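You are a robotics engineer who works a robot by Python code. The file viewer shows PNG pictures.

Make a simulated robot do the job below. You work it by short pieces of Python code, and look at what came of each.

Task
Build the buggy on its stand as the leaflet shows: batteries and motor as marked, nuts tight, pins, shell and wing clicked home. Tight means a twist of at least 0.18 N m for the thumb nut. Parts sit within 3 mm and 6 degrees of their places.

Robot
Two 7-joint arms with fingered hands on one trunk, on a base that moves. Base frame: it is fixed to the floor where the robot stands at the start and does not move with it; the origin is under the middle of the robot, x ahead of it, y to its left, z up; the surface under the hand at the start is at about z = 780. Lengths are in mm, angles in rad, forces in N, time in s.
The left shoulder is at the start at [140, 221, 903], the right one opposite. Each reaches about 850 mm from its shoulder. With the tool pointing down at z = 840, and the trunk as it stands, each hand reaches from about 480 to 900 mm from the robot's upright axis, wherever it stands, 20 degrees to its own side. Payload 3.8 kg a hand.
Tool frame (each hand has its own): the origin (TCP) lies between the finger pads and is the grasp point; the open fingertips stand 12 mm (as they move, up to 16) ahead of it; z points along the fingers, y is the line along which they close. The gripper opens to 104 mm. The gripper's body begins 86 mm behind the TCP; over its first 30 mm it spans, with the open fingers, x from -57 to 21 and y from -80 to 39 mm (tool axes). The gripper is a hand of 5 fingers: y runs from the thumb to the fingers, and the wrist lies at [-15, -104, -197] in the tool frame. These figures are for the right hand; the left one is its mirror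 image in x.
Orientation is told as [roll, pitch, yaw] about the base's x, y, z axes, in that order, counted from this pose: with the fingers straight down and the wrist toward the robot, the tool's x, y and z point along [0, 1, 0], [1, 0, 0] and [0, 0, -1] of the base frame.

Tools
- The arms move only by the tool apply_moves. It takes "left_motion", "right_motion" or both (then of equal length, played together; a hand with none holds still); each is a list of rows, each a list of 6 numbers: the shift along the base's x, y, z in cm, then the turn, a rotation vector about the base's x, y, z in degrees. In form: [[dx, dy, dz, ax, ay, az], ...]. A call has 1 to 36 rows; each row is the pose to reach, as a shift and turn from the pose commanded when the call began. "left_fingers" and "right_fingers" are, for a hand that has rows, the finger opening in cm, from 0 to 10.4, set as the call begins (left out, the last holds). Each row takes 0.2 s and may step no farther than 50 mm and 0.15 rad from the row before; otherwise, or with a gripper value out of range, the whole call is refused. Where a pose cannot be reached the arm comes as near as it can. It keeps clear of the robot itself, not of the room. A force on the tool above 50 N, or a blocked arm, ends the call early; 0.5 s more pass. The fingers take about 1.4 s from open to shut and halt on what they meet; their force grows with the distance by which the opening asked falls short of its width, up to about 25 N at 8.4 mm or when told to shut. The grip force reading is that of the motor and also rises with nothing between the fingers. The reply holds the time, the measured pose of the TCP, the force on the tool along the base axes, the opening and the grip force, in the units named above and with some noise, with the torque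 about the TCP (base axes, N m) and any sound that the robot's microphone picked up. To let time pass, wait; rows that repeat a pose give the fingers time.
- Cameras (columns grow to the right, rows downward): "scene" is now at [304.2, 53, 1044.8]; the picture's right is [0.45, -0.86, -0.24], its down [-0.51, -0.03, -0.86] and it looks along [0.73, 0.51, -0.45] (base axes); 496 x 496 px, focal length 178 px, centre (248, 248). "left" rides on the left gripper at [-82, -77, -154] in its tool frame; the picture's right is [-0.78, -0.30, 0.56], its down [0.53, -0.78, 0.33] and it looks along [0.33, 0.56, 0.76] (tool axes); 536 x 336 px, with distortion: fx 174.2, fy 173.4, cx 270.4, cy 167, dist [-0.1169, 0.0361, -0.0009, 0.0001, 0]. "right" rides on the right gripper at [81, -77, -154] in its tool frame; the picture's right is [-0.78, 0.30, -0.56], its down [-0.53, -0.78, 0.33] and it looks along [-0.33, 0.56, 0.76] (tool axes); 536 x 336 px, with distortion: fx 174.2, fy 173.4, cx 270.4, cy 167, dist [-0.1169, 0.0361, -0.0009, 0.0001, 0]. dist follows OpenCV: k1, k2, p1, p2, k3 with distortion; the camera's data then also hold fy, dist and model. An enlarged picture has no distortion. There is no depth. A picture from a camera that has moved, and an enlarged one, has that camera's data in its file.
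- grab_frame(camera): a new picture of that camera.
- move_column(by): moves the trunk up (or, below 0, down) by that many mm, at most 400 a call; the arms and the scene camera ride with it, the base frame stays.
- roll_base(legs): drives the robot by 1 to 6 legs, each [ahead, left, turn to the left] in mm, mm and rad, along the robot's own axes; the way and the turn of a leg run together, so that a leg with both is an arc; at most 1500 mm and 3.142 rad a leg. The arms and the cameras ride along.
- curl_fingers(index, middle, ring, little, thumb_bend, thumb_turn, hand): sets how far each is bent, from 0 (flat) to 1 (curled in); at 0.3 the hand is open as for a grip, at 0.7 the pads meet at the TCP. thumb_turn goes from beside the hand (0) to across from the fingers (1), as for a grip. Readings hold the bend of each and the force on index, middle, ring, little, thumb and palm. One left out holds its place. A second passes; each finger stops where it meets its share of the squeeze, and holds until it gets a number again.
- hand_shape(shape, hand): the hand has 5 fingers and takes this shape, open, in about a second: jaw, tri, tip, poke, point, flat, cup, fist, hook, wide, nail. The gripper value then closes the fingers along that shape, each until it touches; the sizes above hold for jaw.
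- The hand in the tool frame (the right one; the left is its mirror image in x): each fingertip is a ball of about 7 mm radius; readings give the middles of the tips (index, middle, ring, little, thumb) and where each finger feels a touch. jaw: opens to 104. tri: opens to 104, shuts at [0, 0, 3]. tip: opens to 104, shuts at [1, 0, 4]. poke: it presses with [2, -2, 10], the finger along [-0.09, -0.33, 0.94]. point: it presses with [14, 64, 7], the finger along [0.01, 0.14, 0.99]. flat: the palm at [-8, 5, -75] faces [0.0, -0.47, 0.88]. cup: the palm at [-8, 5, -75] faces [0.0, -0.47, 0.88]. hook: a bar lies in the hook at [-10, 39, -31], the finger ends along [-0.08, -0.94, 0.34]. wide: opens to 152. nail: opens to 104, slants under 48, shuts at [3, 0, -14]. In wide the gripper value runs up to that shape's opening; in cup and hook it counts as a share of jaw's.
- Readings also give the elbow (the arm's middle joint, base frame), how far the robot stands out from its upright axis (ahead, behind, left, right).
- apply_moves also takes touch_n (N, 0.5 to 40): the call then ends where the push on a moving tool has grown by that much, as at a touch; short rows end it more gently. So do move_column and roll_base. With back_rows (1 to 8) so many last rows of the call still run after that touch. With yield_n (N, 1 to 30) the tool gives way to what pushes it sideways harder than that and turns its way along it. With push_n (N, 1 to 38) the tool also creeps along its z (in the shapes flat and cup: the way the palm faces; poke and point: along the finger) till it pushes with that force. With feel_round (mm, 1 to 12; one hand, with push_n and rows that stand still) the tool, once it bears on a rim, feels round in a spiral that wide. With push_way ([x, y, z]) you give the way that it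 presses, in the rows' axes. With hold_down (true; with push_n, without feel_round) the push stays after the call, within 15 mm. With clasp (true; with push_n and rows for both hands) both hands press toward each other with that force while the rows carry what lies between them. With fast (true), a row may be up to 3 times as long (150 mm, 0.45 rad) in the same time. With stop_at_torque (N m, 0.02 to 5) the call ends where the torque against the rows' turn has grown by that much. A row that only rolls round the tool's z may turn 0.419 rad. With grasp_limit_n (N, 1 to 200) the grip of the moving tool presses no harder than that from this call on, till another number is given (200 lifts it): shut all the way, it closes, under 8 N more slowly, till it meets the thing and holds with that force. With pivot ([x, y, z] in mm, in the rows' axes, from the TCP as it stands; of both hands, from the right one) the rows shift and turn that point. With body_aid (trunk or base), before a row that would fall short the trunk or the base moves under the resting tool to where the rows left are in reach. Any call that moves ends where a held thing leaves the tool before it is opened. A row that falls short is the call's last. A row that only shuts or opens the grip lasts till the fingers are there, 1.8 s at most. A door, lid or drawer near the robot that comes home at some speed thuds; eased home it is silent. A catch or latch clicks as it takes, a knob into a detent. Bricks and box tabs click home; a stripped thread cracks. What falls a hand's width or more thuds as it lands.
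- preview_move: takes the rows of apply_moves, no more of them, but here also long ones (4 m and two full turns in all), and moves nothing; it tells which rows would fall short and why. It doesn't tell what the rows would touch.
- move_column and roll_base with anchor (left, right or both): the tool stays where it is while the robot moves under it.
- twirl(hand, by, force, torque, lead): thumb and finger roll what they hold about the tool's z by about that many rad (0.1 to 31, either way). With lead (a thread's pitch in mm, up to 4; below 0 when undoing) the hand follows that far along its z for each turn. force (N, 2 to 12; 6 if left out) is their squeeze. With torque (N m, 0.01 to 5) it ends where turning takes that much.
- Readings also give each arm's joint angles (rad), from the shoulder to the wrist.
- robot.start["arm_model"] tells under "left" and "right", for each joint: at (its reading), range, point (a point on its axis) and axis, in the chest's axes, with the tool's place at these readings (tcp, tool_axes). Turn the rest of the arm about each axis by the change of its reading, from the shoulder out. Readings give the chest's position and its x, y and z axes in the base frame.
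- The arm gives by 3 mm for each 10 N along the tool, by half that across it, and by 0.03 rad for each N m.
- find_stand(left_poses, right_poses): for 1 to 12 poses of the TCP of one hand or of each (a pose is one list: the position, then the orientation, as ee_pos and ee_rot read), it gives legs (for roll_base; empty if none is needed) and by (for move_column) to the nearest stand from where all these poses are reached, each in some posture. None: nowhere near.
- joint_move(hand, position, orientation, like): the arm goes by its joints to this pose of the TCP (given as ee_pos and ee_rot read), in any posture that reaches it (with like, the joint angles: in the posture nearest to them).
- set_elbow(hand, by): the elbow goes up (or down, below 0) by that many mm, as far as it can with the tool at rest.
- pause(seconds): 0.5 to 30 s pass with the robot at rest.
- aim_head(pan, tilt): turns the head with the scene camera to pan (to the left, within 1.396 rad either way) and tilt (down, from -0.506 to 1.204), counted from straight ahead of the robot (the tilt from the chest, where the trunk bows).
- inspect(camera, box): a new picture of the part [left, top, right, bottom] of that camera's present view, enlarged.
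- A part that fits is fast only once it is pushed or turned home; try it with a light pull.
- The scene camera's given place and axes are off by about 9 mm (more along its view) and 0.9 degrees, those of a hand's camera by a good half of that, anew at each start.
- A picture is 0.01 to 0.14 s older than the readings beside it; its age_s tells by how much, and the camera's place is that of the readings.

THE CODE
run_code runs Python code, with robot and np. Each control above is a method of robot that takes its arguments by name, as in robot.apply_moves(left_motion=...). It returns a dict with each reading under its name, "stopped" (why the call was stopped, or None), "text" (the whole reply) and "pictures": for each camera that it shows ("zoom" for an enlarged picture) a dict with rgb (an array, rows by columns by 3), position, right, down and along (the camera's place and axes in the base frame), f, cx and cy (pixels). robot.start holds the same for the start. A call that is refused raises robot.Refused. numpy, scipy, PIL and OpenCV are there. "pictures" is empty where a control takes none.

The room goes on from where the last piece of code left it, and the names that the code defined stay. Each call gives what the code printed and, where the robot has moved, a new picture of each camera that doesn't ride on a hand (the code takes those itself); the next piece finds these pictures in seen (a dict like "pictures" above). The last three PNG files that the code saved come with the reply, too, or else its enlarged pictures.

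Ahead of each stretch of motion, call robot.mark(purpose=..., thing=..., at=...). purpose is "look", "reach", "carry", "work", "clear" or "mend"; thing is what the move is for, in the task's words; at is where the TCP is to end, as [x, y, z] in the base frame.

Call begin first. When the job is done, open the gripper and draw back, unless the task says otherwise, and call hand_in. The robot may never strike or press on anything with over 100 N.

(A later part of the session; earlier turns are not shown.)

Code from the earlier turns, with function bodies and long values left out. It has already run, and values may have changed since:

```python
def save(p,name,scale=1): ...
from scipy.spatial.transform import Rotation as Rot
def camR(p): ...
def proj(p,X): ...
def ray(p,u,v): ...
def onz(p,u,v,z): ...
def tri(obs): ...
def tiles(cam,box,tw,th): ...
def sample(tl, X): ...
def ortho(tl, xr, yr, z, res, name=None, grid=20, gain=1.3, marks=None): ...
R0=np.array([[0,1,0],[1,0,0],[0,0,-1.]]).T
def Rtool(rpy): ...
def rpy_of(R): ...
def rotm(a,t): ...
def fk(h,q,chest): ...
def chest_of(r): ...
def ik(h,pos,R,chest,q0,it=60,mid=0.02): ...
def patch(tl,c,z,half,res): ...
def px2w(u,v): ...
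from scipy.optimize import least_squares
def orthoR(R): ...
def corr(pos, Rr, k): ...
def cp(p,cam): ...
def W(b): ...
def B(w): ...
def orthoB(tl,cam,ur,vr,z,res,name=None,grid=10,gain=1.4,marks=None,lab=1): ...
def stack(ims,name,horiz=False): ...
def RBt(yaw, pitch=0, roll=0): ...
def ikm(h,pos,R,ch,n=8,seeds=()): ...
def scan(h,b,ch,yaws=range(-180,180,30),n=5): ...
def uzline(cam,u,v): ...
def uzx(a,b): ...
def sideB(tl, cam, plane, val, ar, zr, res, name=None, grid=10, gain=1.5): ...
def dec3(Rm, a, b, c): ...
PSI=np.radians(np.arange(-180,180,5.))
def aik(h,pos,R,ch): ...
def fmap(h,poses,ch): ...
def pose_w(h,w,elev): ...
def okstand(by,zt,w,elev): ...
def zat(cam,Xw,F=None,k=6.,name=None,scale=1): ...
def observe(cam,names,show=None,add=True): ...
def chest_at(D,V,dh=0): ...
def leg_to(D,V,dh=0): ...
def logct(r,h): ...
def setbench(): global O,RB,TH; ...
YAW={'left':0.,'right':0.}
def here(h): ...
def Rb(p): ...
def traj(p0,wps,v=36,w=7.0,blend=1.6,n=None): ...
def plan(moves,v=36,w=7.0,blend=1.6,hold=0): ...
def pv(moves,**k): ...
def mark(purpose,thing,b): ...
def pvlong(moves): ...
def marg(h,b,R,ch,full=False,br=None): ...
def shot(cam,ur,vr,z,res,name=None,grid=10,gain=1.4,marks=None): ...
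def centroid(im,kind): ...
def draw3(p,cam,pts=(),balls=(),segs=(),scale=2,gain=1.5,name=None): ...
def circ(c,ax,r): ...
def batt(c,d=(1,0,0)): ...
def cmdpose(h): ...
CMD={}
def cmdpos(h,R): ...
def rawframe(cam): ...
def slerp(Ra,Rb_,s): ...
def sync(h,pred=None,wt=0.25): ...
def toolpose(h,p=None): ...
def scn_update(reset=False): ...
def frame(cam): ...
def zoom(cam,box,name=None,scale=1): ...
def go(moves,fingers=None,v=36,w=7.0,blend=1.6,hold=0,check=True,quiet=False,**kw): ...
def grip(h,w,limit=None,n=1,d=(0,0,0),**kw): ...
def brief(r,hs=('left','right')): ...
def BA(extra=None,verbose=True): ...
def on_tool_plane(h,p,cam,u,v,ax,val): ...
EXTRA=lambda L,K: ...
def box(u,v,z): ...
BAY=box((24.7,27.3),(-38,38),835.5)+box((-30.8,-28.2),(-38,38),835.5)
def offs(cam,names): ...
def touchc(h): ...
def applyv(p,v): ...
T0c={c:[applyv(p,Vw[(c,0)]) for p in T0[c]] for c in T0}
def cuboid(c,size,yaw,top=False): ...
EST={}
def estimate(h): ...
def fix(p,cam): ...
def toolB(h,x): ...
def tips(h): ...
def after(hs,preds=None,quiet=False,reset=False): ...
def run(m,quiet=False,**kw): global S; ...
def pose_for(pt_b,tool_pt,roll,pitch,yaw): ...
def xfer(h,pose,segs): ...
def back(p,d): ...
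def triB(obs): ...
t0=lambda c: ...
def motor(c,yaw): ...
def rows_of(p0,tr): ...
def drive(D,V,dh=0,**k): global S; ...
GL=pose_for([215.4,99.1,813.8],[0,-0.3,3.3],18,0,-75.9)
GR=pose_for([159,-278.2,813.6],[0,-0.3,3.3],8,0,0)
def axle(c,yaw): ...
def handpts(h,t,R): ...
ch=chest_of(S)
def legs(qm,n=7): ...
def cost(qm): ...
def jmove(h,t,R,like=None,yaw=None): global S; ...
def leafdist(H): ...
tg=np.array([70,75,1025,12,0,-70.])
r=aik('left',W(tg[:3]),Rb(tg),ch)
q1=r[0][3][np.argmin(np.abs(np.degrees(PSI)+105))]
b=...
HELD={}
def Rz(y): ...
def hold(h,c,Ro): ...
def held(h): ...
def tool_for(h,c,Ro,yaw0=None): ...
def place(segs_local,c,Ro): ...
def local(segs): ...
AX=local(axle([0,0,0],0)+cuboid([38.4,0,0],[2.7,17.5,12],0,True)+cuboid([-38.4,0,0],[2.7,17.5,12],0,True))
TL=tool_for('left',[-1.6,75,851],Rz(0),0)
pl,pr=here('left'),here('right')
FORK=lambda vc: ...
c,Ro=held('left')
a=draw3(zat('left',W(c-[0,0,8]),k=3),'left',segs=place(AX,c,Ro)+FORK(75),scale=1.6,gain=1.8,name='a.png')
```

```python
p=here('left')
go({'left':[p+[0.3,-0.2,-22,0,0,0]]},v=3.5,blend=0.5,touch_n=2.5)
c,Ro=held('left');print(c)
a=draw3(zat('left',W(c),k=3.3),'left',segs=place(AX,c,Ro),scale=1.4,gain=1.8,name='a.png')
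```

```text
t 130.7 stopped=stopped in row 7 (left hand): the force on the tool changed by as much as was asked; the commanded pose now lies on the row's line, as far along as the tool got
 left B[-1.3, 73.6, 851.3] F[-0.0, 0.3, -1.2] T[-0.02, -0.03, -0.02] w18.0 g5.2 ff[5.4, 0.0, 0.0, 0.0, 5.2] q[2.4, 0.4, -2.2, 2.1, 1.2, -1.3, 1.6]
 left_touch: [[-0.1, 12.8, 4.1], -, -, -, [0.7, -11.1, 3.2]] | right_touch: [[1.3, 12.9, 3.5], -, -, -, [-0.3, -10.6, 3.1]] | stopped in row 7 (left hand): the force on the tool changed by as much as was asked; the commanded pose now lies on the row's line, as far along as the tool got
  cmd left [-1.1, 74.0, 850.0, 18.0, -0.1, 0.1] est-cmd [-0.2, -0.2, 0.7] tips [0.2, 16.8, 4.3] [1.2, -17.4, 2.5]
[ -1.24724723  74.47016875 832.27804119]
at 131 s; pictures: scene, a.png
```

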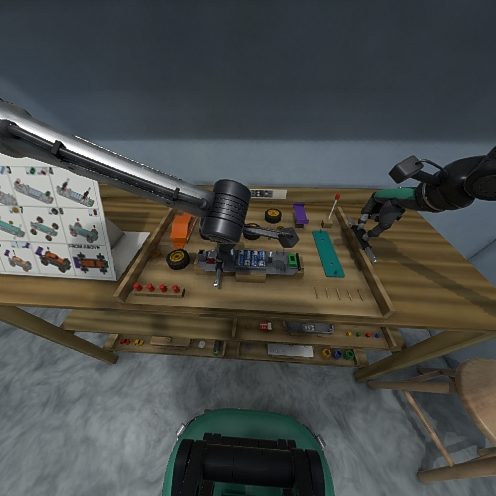

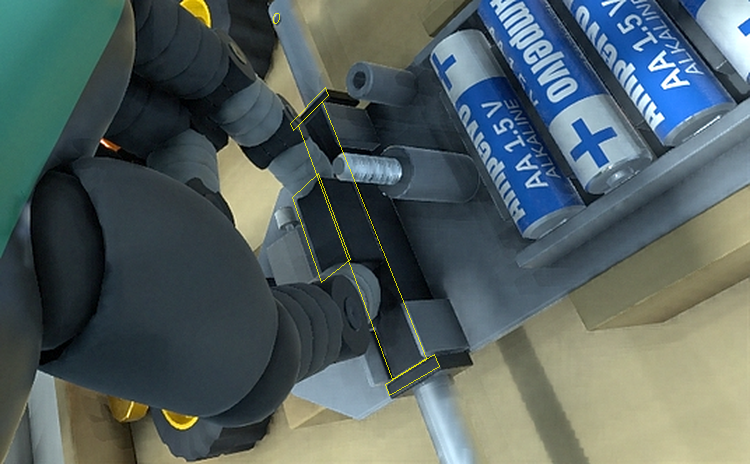

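```python
mark('clear','axle',[10,215,930])
grip('left',30,d=(0,0,0.3),quiet=True)
TR=tool_for('right',[-1.6,-75,851],Rz(0),0);print(TR)
pl=here('left')
mark('carry','axle',TR-[0,0,19,0,0,0])
go({'left':[pl+[0,-5,35,0,0,0],[5,150,925,8,0,-15],[15,235,925,0,0,-30],[15,236,925,0,0,-30]],'right':[[40,-240,893,8,0,0],[15,-150,897,8,0,0],TR+[0,0,25,0,0,0],TR]},v=24,w=6)
c,Ro=held('right');print(c,Rot.from_matrix(Ro).as_euler('xyz',degrees=True))
a=draw3(zat('right',W(c-[0,0,8]),k=3),'right',segs=place(AX,c,Ro)+FORK(-75),scale=1.5,gain=1.8,name='a.png')
draw3(zat('scene',W([0,0,835]),k=4),'scene',segs=place(AX,c,Ro)+FORK(-75)+place(AX,[-1.6,75,831.5],Rz(0)),scale=1.8,name='b.png');
```

```text
[ -1.32376853 -76.09419369 869.43798926   7.82008197  -0.08429782   0.00178697]
t 135.1 stopped=None
 left B[13.7, 237.2, 926.3] F[-1.1, -0.8, -0.4] T[-0.01, 0.0, 0.01] w28.5 g0.1 ff[0.0, 0.0, 0.0, 0.1, 0.0] q[2.5, 1.4, -2.1, 2.1, 1.6, -1.0, 0.2]
 right B[-0.9, -74.8, 870.2] F[-0.4, 0.1, -0.4] T[-0.01, -0.01, -0.01] w22.0 g9.9 ff[8.6, 0.0, 0.0, 0.0, 8.5] q[2.3, 0.8, -2.0, 2.2, -2.0, 1.1, -1.5]
 right_touch: [[0.9, 13.3, 3.4], -, -, -, [-0.6, -11.2, 3.4]]
  cmd left [15.0, 236.1, 925.2, -0.0, -0.1, -30.0] est-cmd [-0.6, 0.4, 0.8] tips [0.2, 22.9, 4.3] [0.3, -22.8, 2.5]
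  cmd right [-1.3, -76.1, 869.3, 7.9, -0.0, -0.0] est-cmd [0.1, 0.2, 0.4] tips [1.3, 16.4, 4.3] [0.2, -16.8, 2.9]
[ -1.58205658 -74.69450555 851.27572137] [ 0.31845716  0.24771474 -0.04964413]
at 135 s; pictures: scene, a.png, b.png
```

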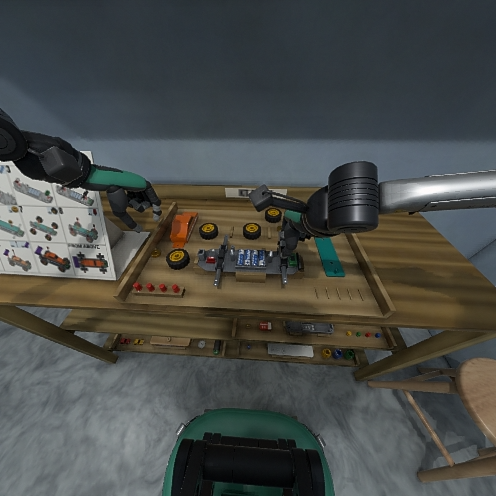

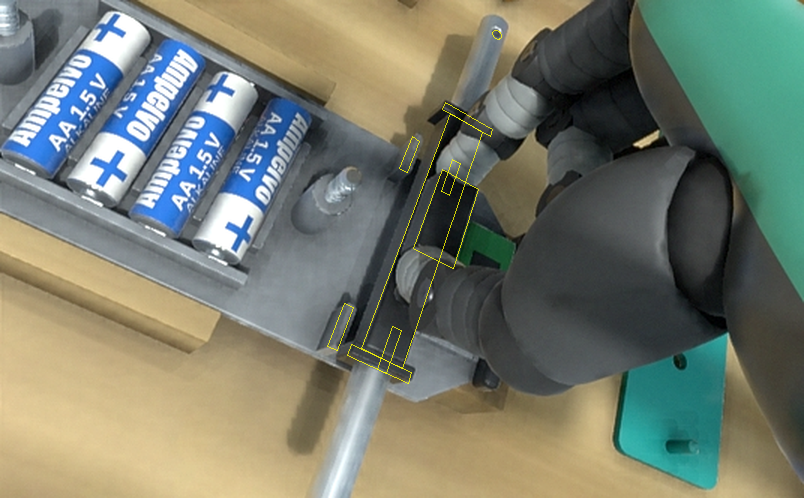

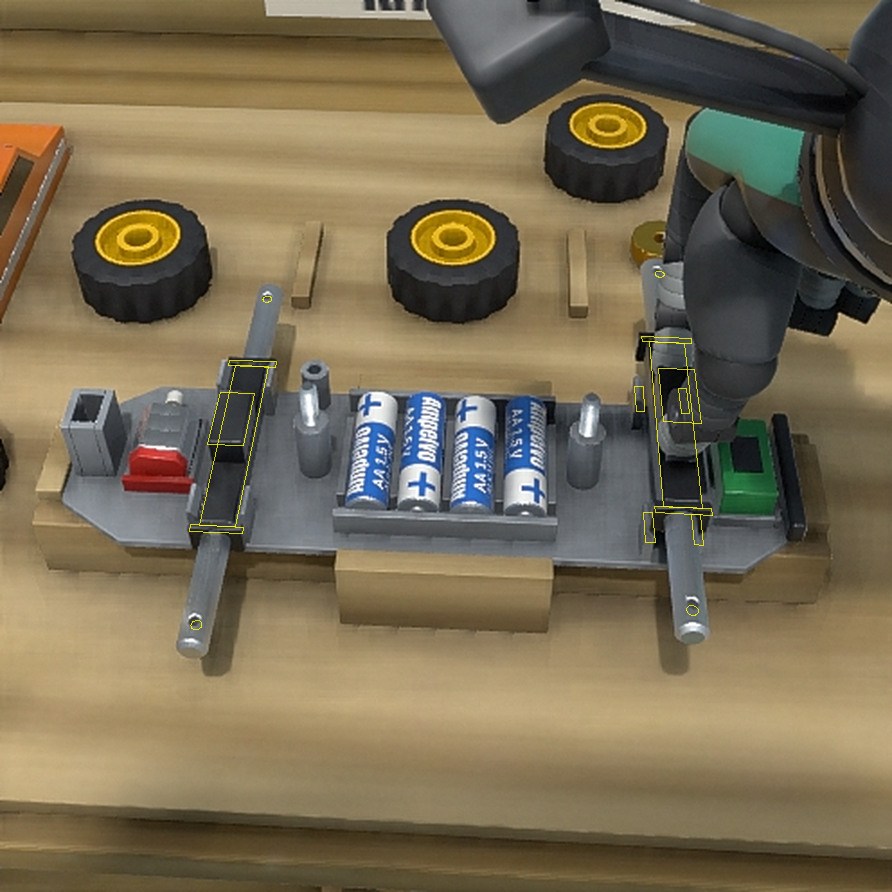

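```python
p=here('right')
go({'right':[p+[-0.8,-0.5,-4,0,0,0],p+[-0.8,-0.5,-22,0,0,0]]},v=3.5,blend=0.5,touch_n=2.5)
c,Ro=held('right');print(c)
assert c[2]<833
mark('clear','axle',[0,-80,890])
grip('right',30,d=(0,0,0.3),quiet=True)
a=draw3(zat('right',W(c),k=3.3),'right',segs=place(AX,[-1.6,-75,831.5],Rz(0)),scale=1.3,gain=1.8,name='a.png')
stack([orthoB(T0c[c],c,[-30,170],[-245,-180],796.9,4.5) for c in('right','left')],'b.png',True)
draw3(zat('scene',W([-15,-214,797]),k=9),'scene',scale=1.2,name='c.png');
```

```text
t 137.3 stopped=stopped in row 7 (right hand): the force on the tool changed by as much as was asked; the commanded pose now lies on the row's line, as far along as the tool got
 right B[-1.1, -75.2, 848.2] F[0.7, 0.1, 0.6] T[-0.01, -0.02, 0.0] w22.0 g9.6 ff[9.0, 0.1, 0.0, 0.0, 8.8] q[2.3, 0.8, -2.0, 2.2, -2.1, 1.1, -1.5]
 right_touch: [[0.3, 13.3, 5.0], -, -, -, [0.0, -12.1, 2.8]] | stopped in row 7 (right hand): the force on the tool changed by as much as was asked; the commanded pose now lies on the row's line, as far along as the tool got
  cmd right [-2.2, -76.4, 848.4, 8.0, 0.0, -0.0] est-cmd [0.7, 0.1, -0.0] tips [0.4, 16.9, 3.4] [0.2, -16.8, 2.9]
[ -1.84432119 -75.12488662 829.94580476]
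at 139 s; pictures: scene, a.png, b.png, c.png
```

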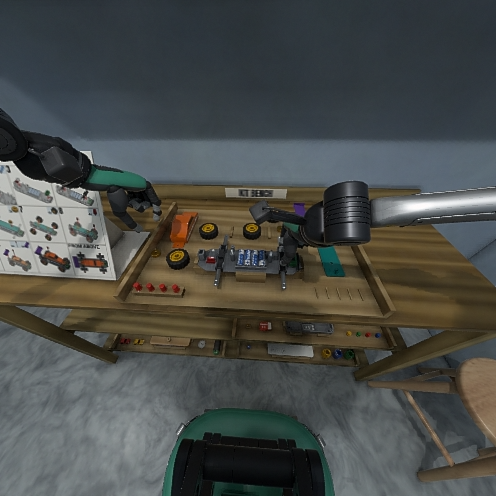

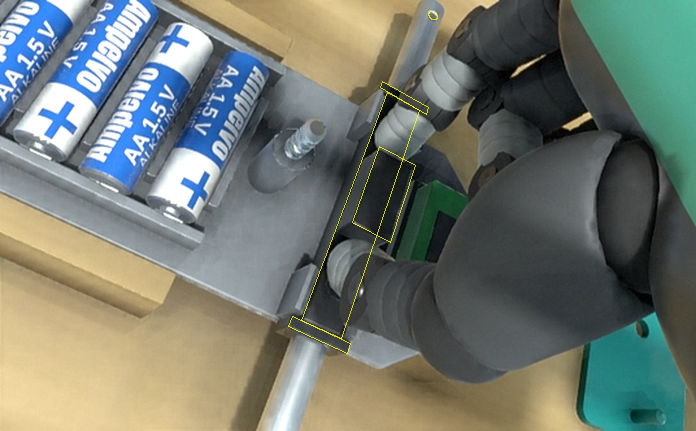

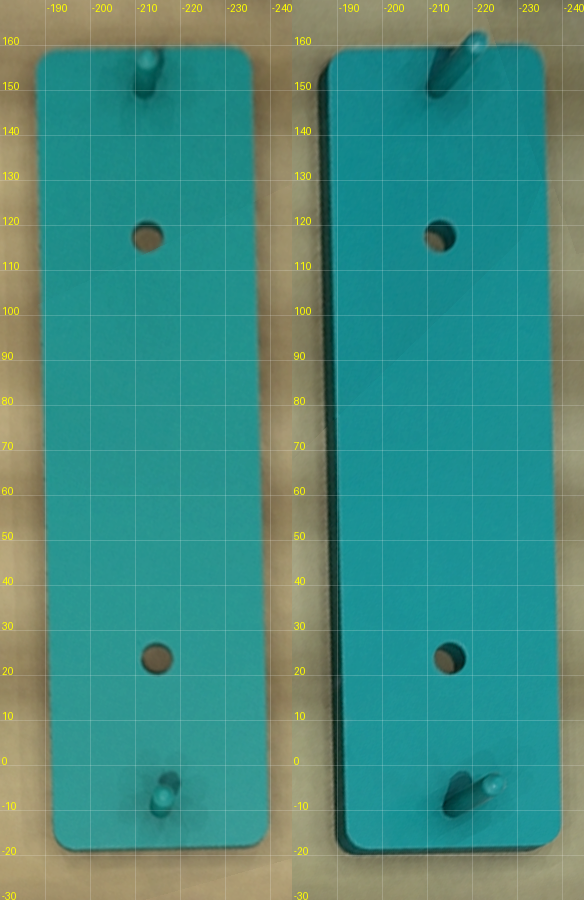

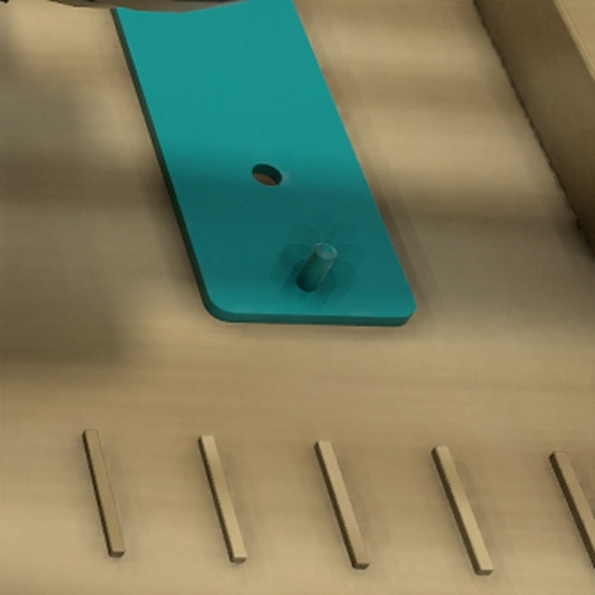

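```python
mark('reach','deck',[70,-214,803])
p=here('right');go({'right':[p+[0,-4,35,0,0,0],[25,-130,885,3,0,-25]]},quiet=True)
S=robot.hand_shape(shape='nail',hand='right');after(['right']);print(S['right_fingertips'],S['right_bend'])
DK=np.array([70.35,-213.85,794.9]);DY=1.28
go({'right':[[68,-208,850,0,0,-82],[DK[0],DK[1],822,0,0,DY-90]]},fingers={'right':54},w=7.5)
print(S['right_fingertips'],S['right_bend'])
DECK=local(cuboid([0,0,0],[178,48,4],0,True)+[circ([s*47,0,2],[0,0,1],3.6) for s in(1,-1)])
draw3(zat('right',W(DK+[0,0,12]),k=3.6),'right',balls=[(x,7) for x in tips('right')],segs=place(DECK,DK,Rz(DY)),scale=1.5,name='a.png')
draw3(zat('scene',W(DK+[0,0,20]),k=8),'scene',balls=[(x,7) for x in tips('right')],segs=place(DECK,DK,Rz(DY)),scale=1.5,name='b.png');
```

```text
t 141.3 stopped=None
 right B[26.0, -130.0, 886.2] F[1.0, 0.3, -0.6] T[0.02, -0.02, 0.04] w96.3 g0.0 ff[0.1, 0.0, 0.0, 0.1, 0.0] q[2.3, 0.7, -2.0, 2.1, -1.9, 1.4, -1.3]
  cmd right [25.1, -129.7, 885.5, 3.3, -0.1, -24.9] est-cmd [0.3, -0.8, -0.1] tips [-0.3, 57.0, 3.4] [0.3, -59.2, 2.4]
[[-0.3, 57.0, 3.4], [-8.1, -4.3, -46.9], [-25.1, -6.7, -55.2], [-36.6, -7.6, -61.7], [0.3, -59.2, 2.4]] [0.31, 0.93, 0.95, 0.96, 0.34, 0.97]
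t 144.7 stopped=None
 right B[69.3, -215.0, 821.5] F[0.0, -0.5, -0.1] T[-0.02, 0.02, -0.03] w53.6 g0.0 ff[0.0, 0.0, 0.1, 0.1, 0.0] q[2.1, 0.5, -2.1, 1.6, -1.7, 1.8, -0.6]
  cmd right [70.3, -213.9, 822.0, -0.0, 0.0, -88.8] est-cmd [-0.1, -0.3, 0.1] tips [-0.2, 34.5, -9.1] [0.0, -34.1, -10.9]
[[-0.2, 34.5, -9.1], [-8.1, -4.3, -46.9], [-24.8, -6.9, -56.2], [-36.4, -7.2, -61.6], [0.0, -34.1, -10.9]] [0.55, 0.93, 0.95, 0.96, 0.38, 1.0]
at 145 s; pictures: scene, a.png, b.png
```

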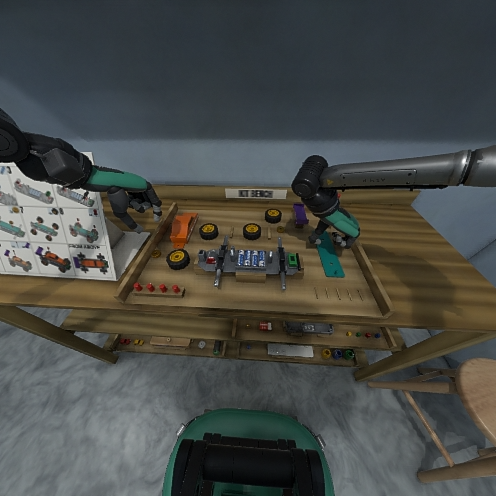

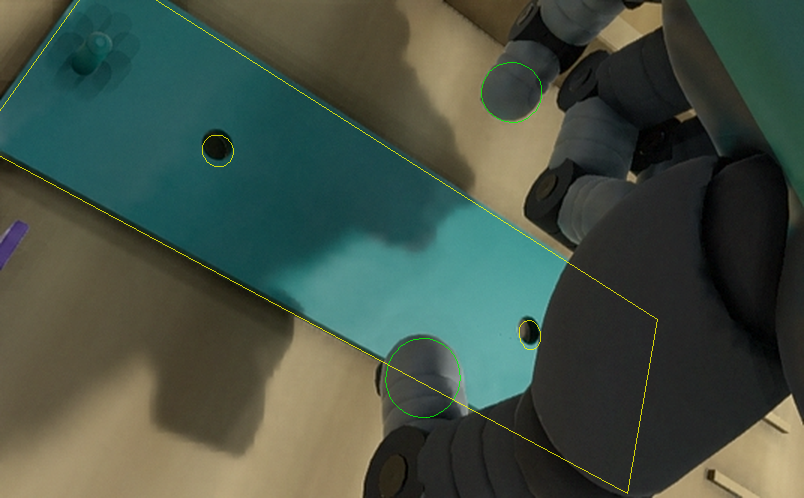

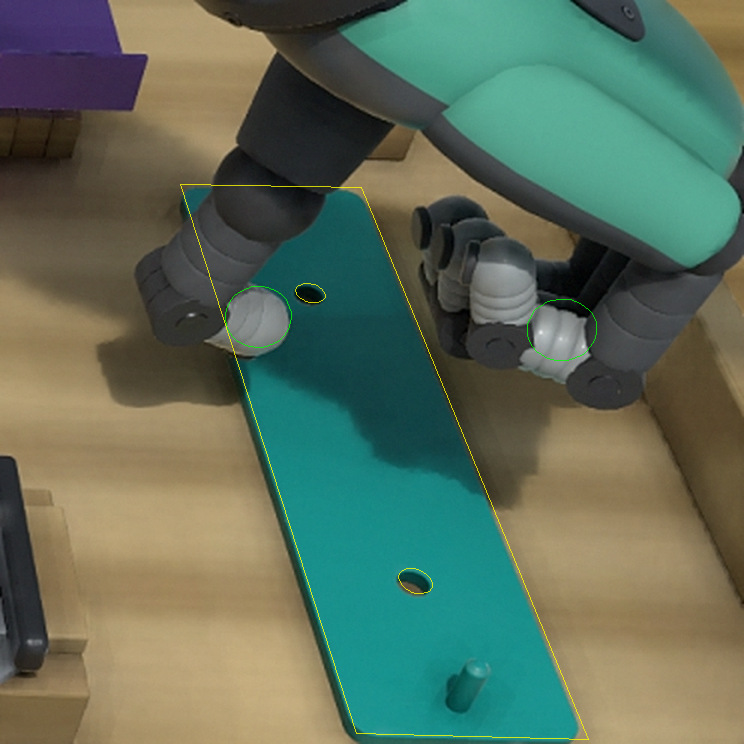

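```python
go({'right':[[DK[0]+0.2,DK[1]-0.2,798,0,0,DY-90]]},v=14,quiet=True)
go({'right':[[DK[0]+0.2,DK[1]-0.2,786,0,0,DY-90]]},v=2,blend=0.5,touch_n=2.5)
draw3(zat('right',W(DK+[0,0,5]),k=4.5),'right',balls=[(x,7) for x in tips('right')],segs=place(DECK,DK,Rz(DY)),scale=1.3,gain=2,name='a.png');
```

```text
t 147.5 stopped=stopped in row 6 (right hand): the force on the tool changed by as much as was asked; the commanded pose now lies on the row's line, as far along as the tool got
 right B[69.6, -215.8, 791.8] F[0.1, -0.6, 1.3] T[-0.08, -0.0, -0.03] w53.9 g0.0 ff[1.9, 0.0, 0.0, 0.0, 0.0] q[2.1, 0.5, -2.1, 1.5, -1.7, 1.7, -0.6]
 right_touch: [[4.3, 31.7, -0.9], -, -, -, -] | stopped in row 6 (right hand): the force on the tool changed by as much as was asked; the commanded pose now lies on the row's line, as far along as the tool got
  cmd right [70.2, -214.2, 792.0, 0.0, 0.0, -88.7] est-cmd [-0.1, -0.9, -0.0] tips [0.1, 34.7, -8.6] [0.6, -35.6, -10.6]
at 148 s; pictures: scene, a.png
```

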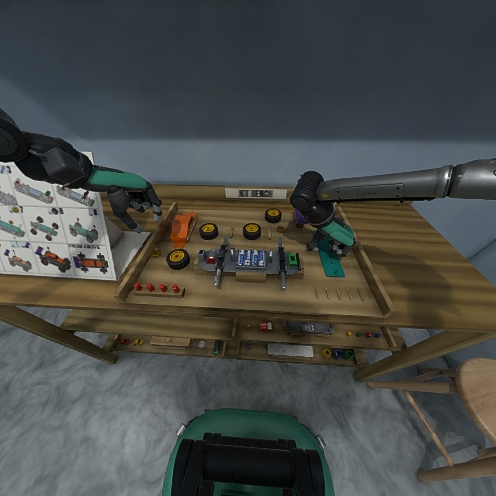

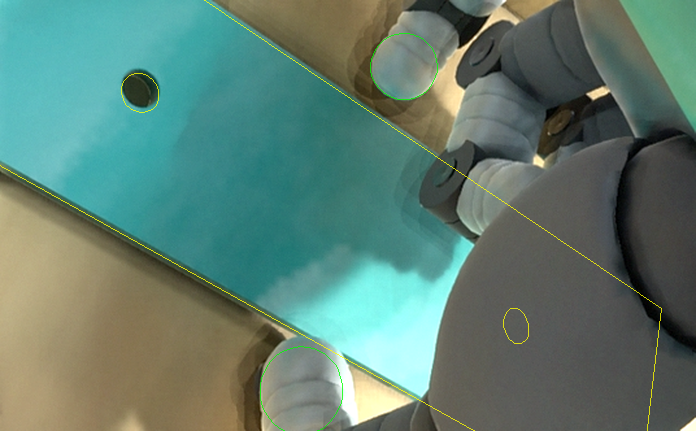

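```python
grip('right',48,n=6,d=(0,-0.3,0),push_n=3)
draw3(zat('right',W(DK+[0,0,5]),k=4.5),'right',balls=[(x,7) for x in tips('right')],segs=place(DECK,DK,Rz(DY)),scale=1.3,gain=2,name='a.png');
draw3(zat('scene',W(DK+[0,0,8]),k=11),'scene',scale=1.3,name='b.png',gain=2);
```

```text
t 149.8 stopped=None
 right B[69.0, -214.8, 788.4] F[-0.3, -1.2, 4.3] T[-0.07, 0.02, 0.02] w42.5 g0.9 ff[4.4, 0.0, 0.0, 0.0, 2.2] q[2.1, 0.5, -2.1, 1.5, -1.7, 1.7, -0.6]
 left_mean force: [0.04, -0.03, -0.22] | right_mean force: [-0.11, -0.08, 1.99] | right_touch: [[-0.1, 23.7, -9.3], -, -, -, [-2.0, -23.5, -7.4]]
  cmd right [69.8, -214.6, 786.9, -0.0, -0.0, -88.7] est-cmd [-0.6, -0.6, 1.5] tips [0.6, 29.2, -14.3] [0.6, -29.1, -15.1]
at 150 s; pictures: scene, a.png, b.png
```

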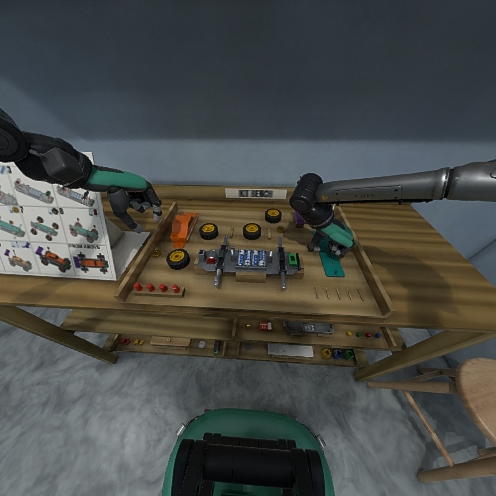

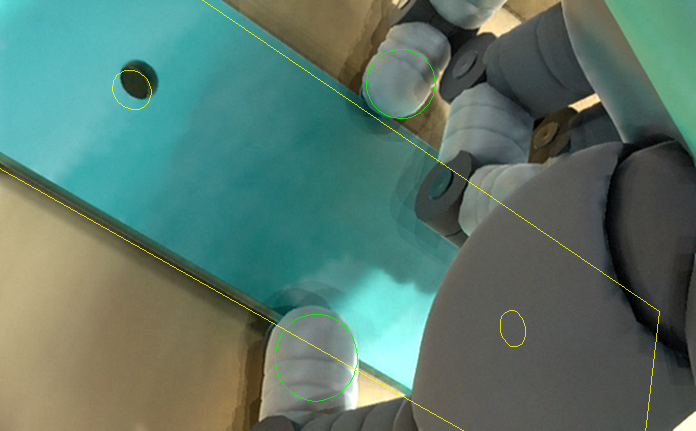

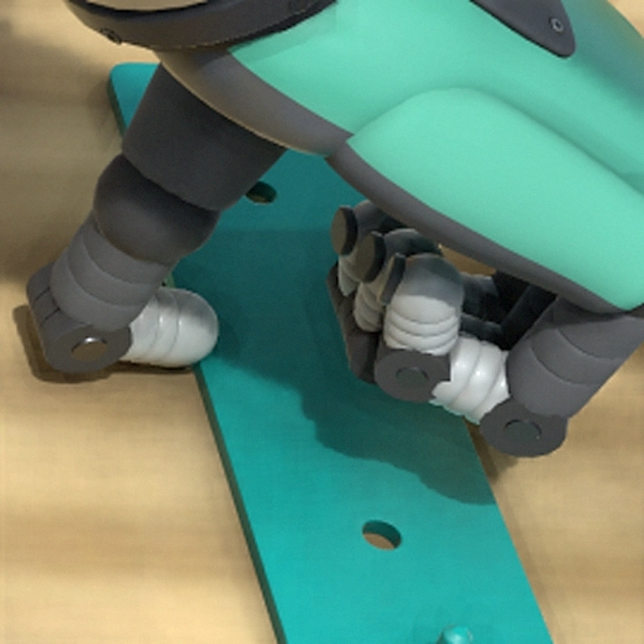

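```python
grip('right',52,n=2,d=(0,-0.6,0.6))
draw3(zat('scene',W(DK+[0,0,8]),k=11),'scene',scale=1.0,name='a.png',gain=2);
```

```text
t 151.8 stopped=None
 right B[69.7, -214.1, 791.4] F[0.7, 1.6, 6.8] T[-0.12, 0.0, 0.02] w53.1 g0.0 ff[5.3, 0.1, 0.1, 0.0, 1.8] q[2.1, 0.5, -2.1, 1.5, -1.7, 1.7, -0.6]
 right_touch: [[4.4, 30.5, -1.6], -, -, -, [-4.4, -31.0, -2.3]]
  cmd right [69.7, -215.2, 787.4, -0.0, -0.0, -88.7] est-cmd [0.3, 0.4, 4.4] tips [-0.4, 31.9, -10.3] [0.0, -34.6, -11.6]
at 152 s; pictures: scene, a.png
```

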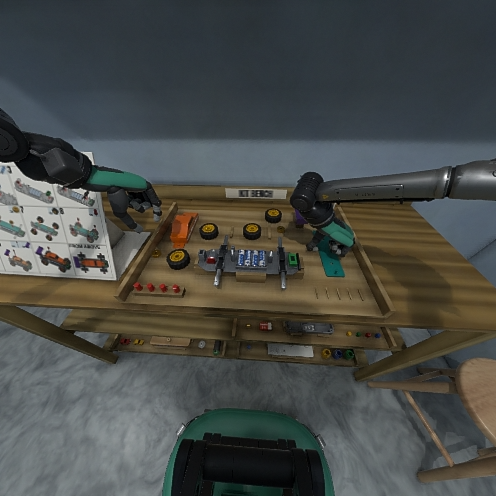

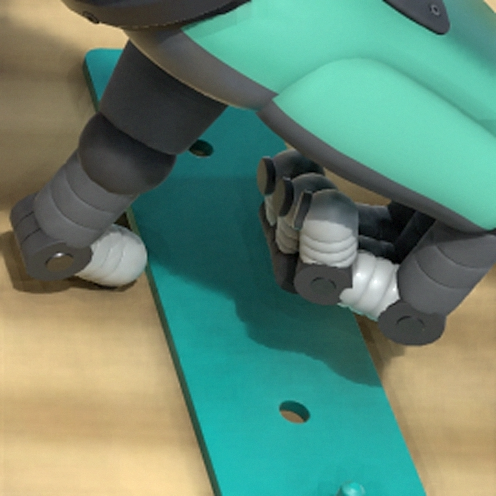

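```python
run({'right_motion':[[0,0,-0.12,0,0,0],[0,0,-0.24,0,0,0]]+[[0,0,-0.27,0,0,0]]*4,'right_fingers':0},grasp_limit_n=9)
a=draw3(zat('scene',W(DK+[0,0,8]),k=11),'scene',scale=1.0,gain=2)
b=draw3(zat('right',W(DK+[0,0,5]),k=4.5),'right',balls=[(x,7) for x in tips('right')],segs=place(DECK,DK,Rz(DY)),scale=1.3,gain=2);stack([a,b],'a.png',True);
```

```text
t 153.1 stopped=None
 right B[70.7, -215.4, 786.8] F[0.2, -0.4, 4.4] T[-0.04, -0.02, 0.01] w43.4 g5.5 ff[6.5, 0.0, 0.0, 0.0, 6.4] q[2.1, 0.5, -2.1, 1.5, -1.7, 1.7, -0.6]
 left_mean force: [-0.04, -0.16, 0.33] | right_mean force: [-0.15, 0.72, 4.27] | right_touch: [[0.6, 24.5, -10.3], -, -, -, [-1.3, -23.1, -9.2]]
  cmd right [69.8, -215.3, 784.6, -0.1, -0.0, -88.7] est-cmd [1.0, -0.3, 1.7] tips [0.2, 28.1, -13.9] [1.5, -28.7, -14.9]
at 153 s; pictures: scene, a.png
```

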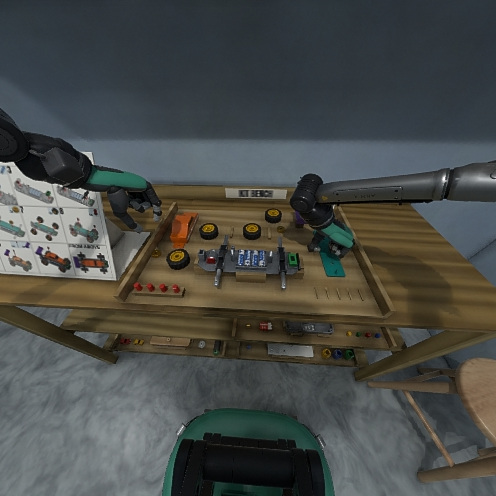

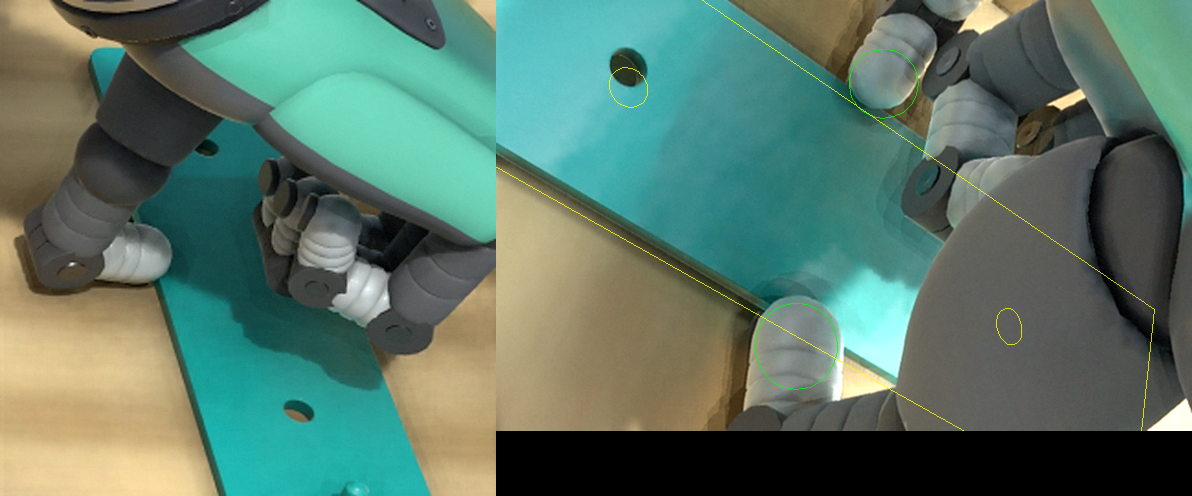

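```python
mark('carry','deck',[-2,0,843])
run({'right_motion':[[0,0,z,0,0,0] for z in(0.2,0.4,0.7,1.0,1.2)]})
a=draw3(zat('scene',W(DK+[0,0,8]),k=6),'scene',scale=1.2,gain=2)
b=draw3(zat('right',W(DK+[0,0,15]),k=3),'right',balls=[(x,7) for x in tips('right')],segs=place(DECK,DK+[0,0,10],Rz(DY)),scale=1.2,gain=2);stack([a,b],'a.png',True);
```

```text
t 154.6 stopped=None
 right B[69.7, -215.9, 795.7] F[-0.2, -0.4, -0.2] T[-0.0, -0.02, 0.01] w42.3 g8.9 ff[7.8, 0.1, 0.1, 0.0, 7.8] q[2.1, 0.5, -2.1, 1.5, -1.7, 1.7, -0.6]
 right_touch: [[-3.3, 24.5, -8.7], -, -, -, [-2.2, -22.6, -6.9]]
  cmd right [70.0, -215.5, 796.7, -0.1, 0.0, -88.7] est-cmd [0.2, -0.3, -0.5] tips [0.2, 28.1, -13.9] [1.4, -29.2, -14.9]
at 155 s; pictures: scene, a.png
```

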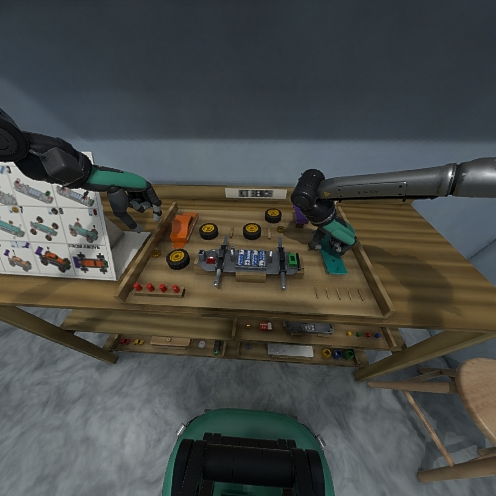

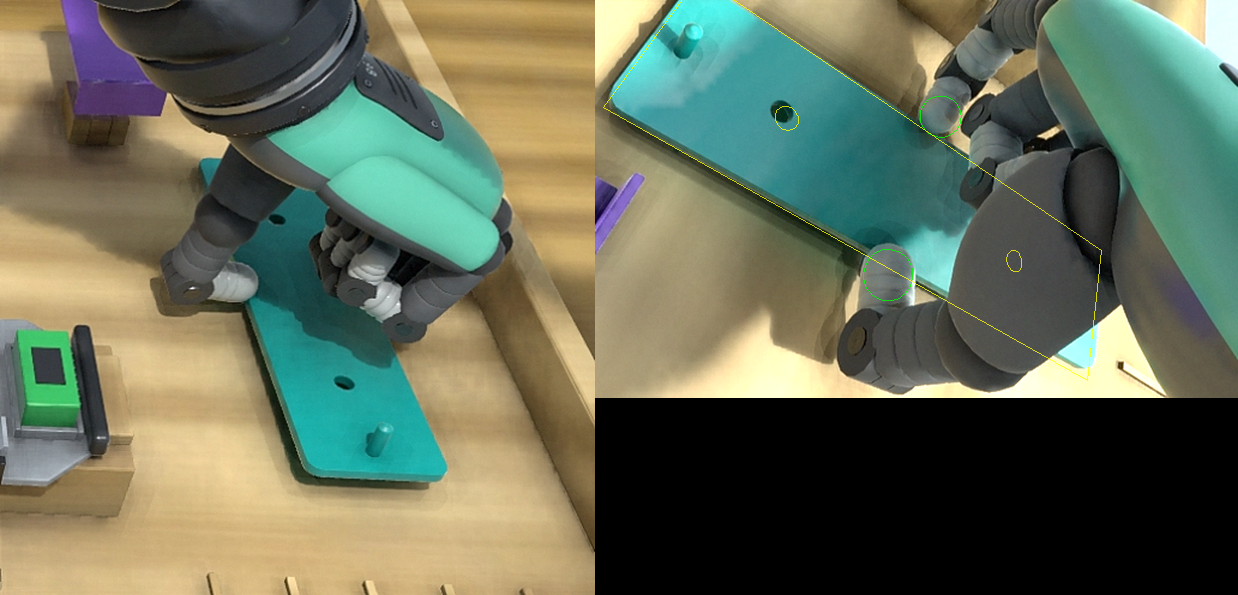

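```python
hold('right',[70.8,-214.8,803.6],Rz(-0.5))
TD=tool_for('right',[-1.6,0,878],Rz(90),0);print(TD)
p=here('right')
go({'right':[p+[0,0,25,0,0,0],[55,-195,868,0,0,-75],[10,-60,876,0,0,-12],TD]},v=16,w=4,blend=2.2)
STUD=[circ([-1.6,s*47,866],[0,0,1],2.5) for s in(1,-1)]
c,Ro=held('right')
draw3(zat('right',W(c),k=2.6),'right',segs=place(DECK,c,Ro)+STUD,scale=1.5,gain=1.6,name='a.png')
draw3(zat('scene',W(c),k=4),'scene',segs=place(DECK,c,Ro)+STUD,scale=1.6,name='b.png');
draw3(zat('left',W(c),k=3),'left',segs=place(DECK,c,Ro)+STUD,scale=1.5,gain=1.8,name='c.png');
```

```text
[ -0.65315131  -0.52147302 870.62507291  -0.20024837   0.10085679   1.75377779]
t 160.4 stopped=None
 right B[-0.8, 1.2, 870.6] F[-0.4, 0.1, -0.3] T[0.03, -0.02, 0.01] w42.6 g9.0 ff[8.5, 0.0, 0.0, 0.0, 8.5] q[2.3, 0.4, -1.9, 2.0, -2.0, 1.3, -1.5]
 right_touch: [[-2.2, 24.6, -8.4], -, -, -, [-1.5, -23.4, -7.4]]
  cmd right [-0.8, -0.5, 870.7, -0.2, 0.1, 1.7] est-cmd [-0.1, 0.6, 0.2] tips [1.9, 28.9, -13.9] [1.0, -28.0, -14.9]
at 160 s; pictures: scene, a.png, b.png, c.png
```

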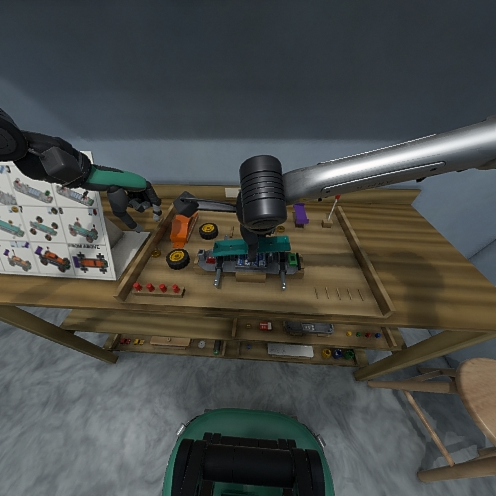

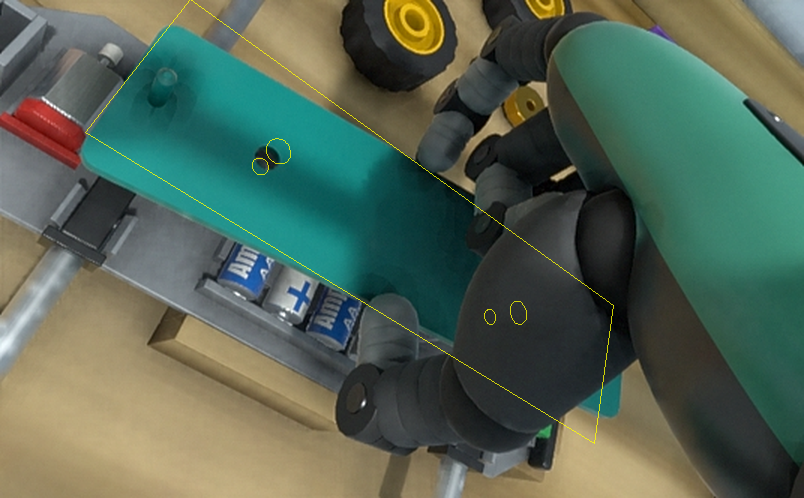

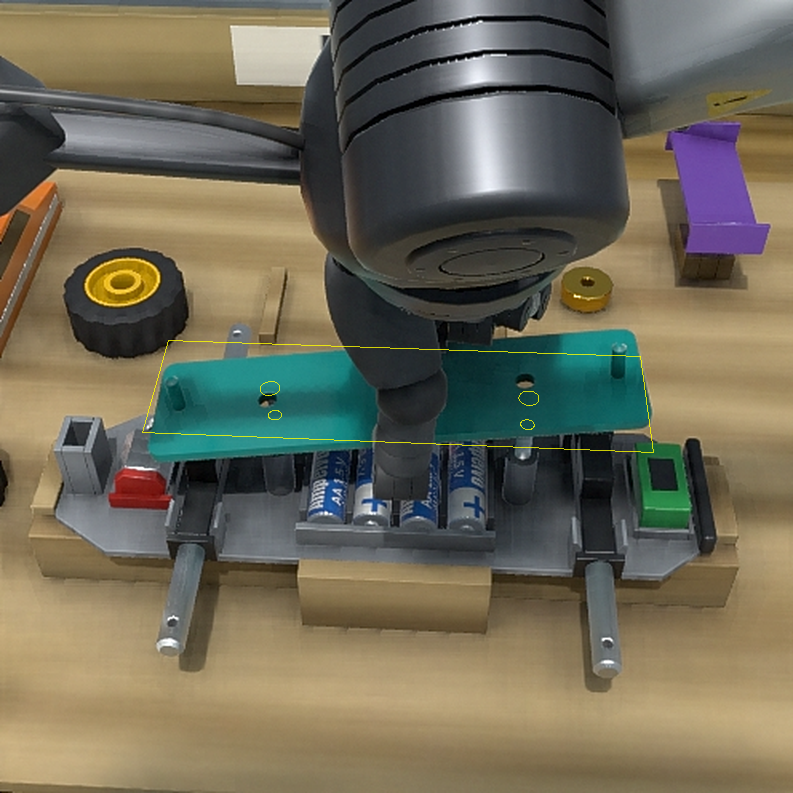

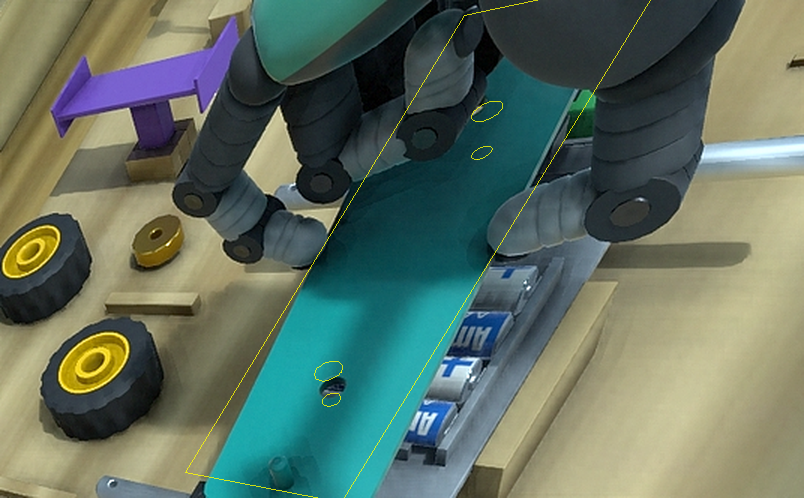

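```python
def fitpose(c0,R0_,obs,sig=(3,3,3,6,6,6),show=True):
    # obs: (picture,cam,scale,(u,v),local point)
    L=[]
    for p,cam,sc,uv,X in obs:
        pc=cp(p,cam);d=ray(pc,uv[0]/sc,uv[1]/sc)@RB;L.append((B(pc['position']),d,np.array(X,float)))
    def f(x,raw=False):
        R=Rot.from_rotvec(np.radians(x[3:])).as_matrix()@R0_;r=np.array([np.cross(c0+x[:3]+R@X-o,d) for o,d,X in L])
        return np.linalg.norm(r,axis=1) if raw else np.r_[r.ravel()/0.4,x/np.array(sig)]
    s=least_squares(f,np.zeros(6));R=Rot.from_rotvec(np.radians(s.x[3:])).as_matrix()@R0_
    if show: print('fit',(c0+s.x[:3]).round(1),'delta',s.x.round(1),'res',f(s.x,True).round(1))
    return c0+s.x[:3],R
pr,ps,pl=zat('right',W(c),k=2.6),zat('scene',W(c),k=4),zat('left',W(c),k=3)
H1,H2,P1,P2=[47,0,2],[-47,0,2],[80,0,14.5],[-80,0,14.5]
c1,R1=fitpose(c,Ro,[(pr,'right',1.5,(267,157),H1),(pr,'right',1.5,(167,76),P1),(ps,'scene',1.6,(267,400),H1),(ps,'scene',1.6,(525.5,381),H2),(ps,'scene',1.6,(172,382),P1),(ps,'scene',1.6,(620,348),P2),(pl,'left',1.5,(332.5,386),H1),(pl,'left',1.5,(277,464),P1)])
a=draw3(pr,'right',segs=place(DECK,c1,R1),scale=1.2,gain=1.6);b=draw3(ps,'scene',segs=place(DECK,c1,R1)+place(AX,[-1.6,75,831.5],Rz(0))+place(AX,[-1.6,-75,831.5],Rz(0)),scale=1.25);stack([a,b],'a.png',True)
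```

```text
fit [ -1.3   1.8 878.9] delta [ 0.6  1.2  0.7 -6.8  0.6  2.2] res [0.3 0.5 0.3 0.1 0.2 0.2 0.4 0.6]
at 160 s; pictures: a.png
```

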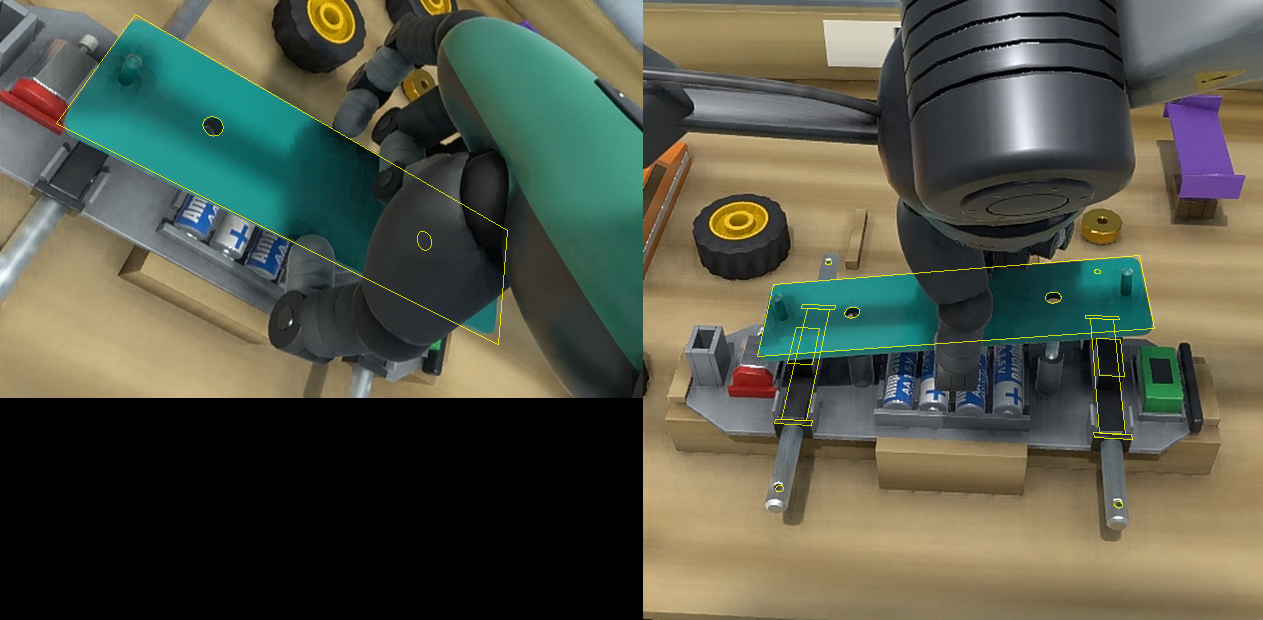

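```python
hold('right',c1,R1)
def aim(h,c,Ro,k=0.5):
    T=tool_for(h,c,Ro);T[:3]-=k*((EST[h][0]-CMD[h][0])@RB);return T
TD=aim('right',[-1.6,0,871],Rz(90));print(TD)
go({'right':[TD]},v=4,w=2.5,blend=1.5)
c,Ro=held('right');print(c)
def closeups(views,segs,scale=1.0,gain=1.7,name='a.png',size=300):
    ims=[];PIC.clear()
    for cam,X,k in views:
        p=zat(cam,W(X),k=k)
        if p is None: PIC.append(None);continue
        I=draw3(p,cam,segs=segs,scale=scale*(1.0 if cam=='scene' else 496/332),gain=gain);sc=I.width/p['rgb'].shape[1]
        uv=proj(cp(p,cam),W(X))[0]*sc;x0=int(np.clip(uv[0]-size/2,0,I.width-size));y0=int(np.clip(uv[1]-size/2,0,I.height-size))
        PIC.append((p,cam,sc,x0-size*len(ims),y0));ims.append(I.crop((x0,y0,x0+size,y0+size)))
    stack(ims,name,True)
def pk(i,u,v,X=None):
    p,cam,sc,x0,y0=PIC[i];return (p,cam,sc,(u+x0,v+y0),X)
PIC=[]
closeups([('right',[-1.6,47,870],9),('left',[-1.6,47,870],14),('scene',[-1.6,47,870],18),('scene',[-1.6,-47,870],18)],place(DECK,c,Ro)+STUD)
```

```text
[ -1.1279749   -1.05414151 862.67948048   6.56306246  -0.53603317  -0.4499402 ]
t 161.7 stopped=None
 right B[-0.9, -1.3, 861.4] F[-0.3, -0.1, -0.1] T[0.0, 0.0, 0.01] w42.1 g9.2 ff[7.0, 0.1, 0.1, 0.0, 7.1] q[2.2, 0.5, -1.9, 2.1, -2.0, 1.2, -1.4]
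 right_touch: [[-2.9, 24.2, -7.9], -, -, -, [-2.1, -23.9, -5.7]]
  cmd right [-1.2, -1.0, 862.7, 6.6, -0.6, -0.4] est-cmd [0.1, -0.3, -0.2] tips [0.5, 27.9, -14.5] [1.4, -28.8, -13.6]
[ -1.54339793  -0.62203639 870.68221348]
at 162 s; pictures: scene, a.png
```

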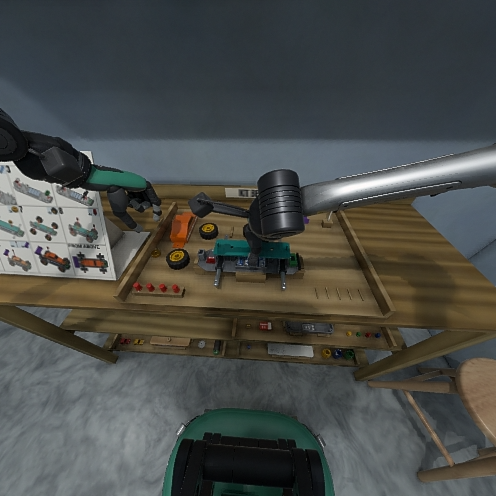

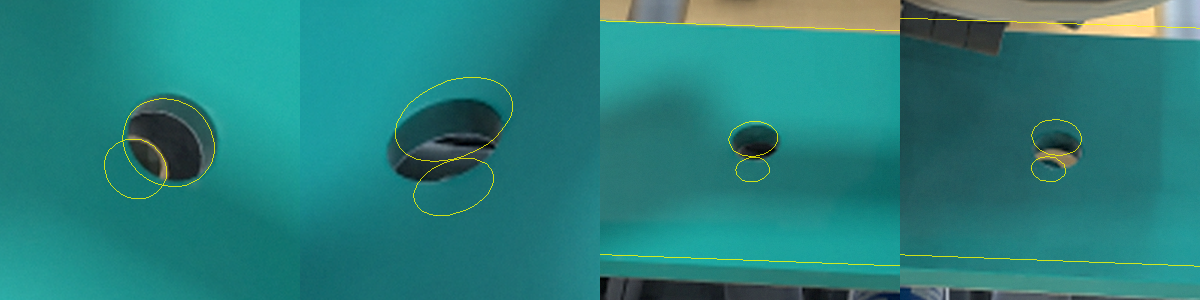

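```python
o1=[pk(0,171,138.5,H1),pk(1,445,140,H1),pk(2,755,142,H1),pk(3,1056,149,H2)]
f=lambda X:c+Ro@np.array(X,float)
closeups([('right',f(P1),9),('scene',f(P1),18),('scene',f(P2),18),('right',f([-84,19,2]),9)],place(DECK+local([circ(P1,[0,0,1],1.5),circ(P2,[0,0,1],1.5)]),c,Ro))
draw3(zat('left',W(c+[0,-30,-10]),k=4),'left',segs=place(DECK,c,Ro)+STUD+place(AX,[-1.6,-75,831.5],Rz(0))+BAY,scale=1.5,gain=1.8,name='c.png');
```

```text
at 162 s; pictures: a.png, c.png
```

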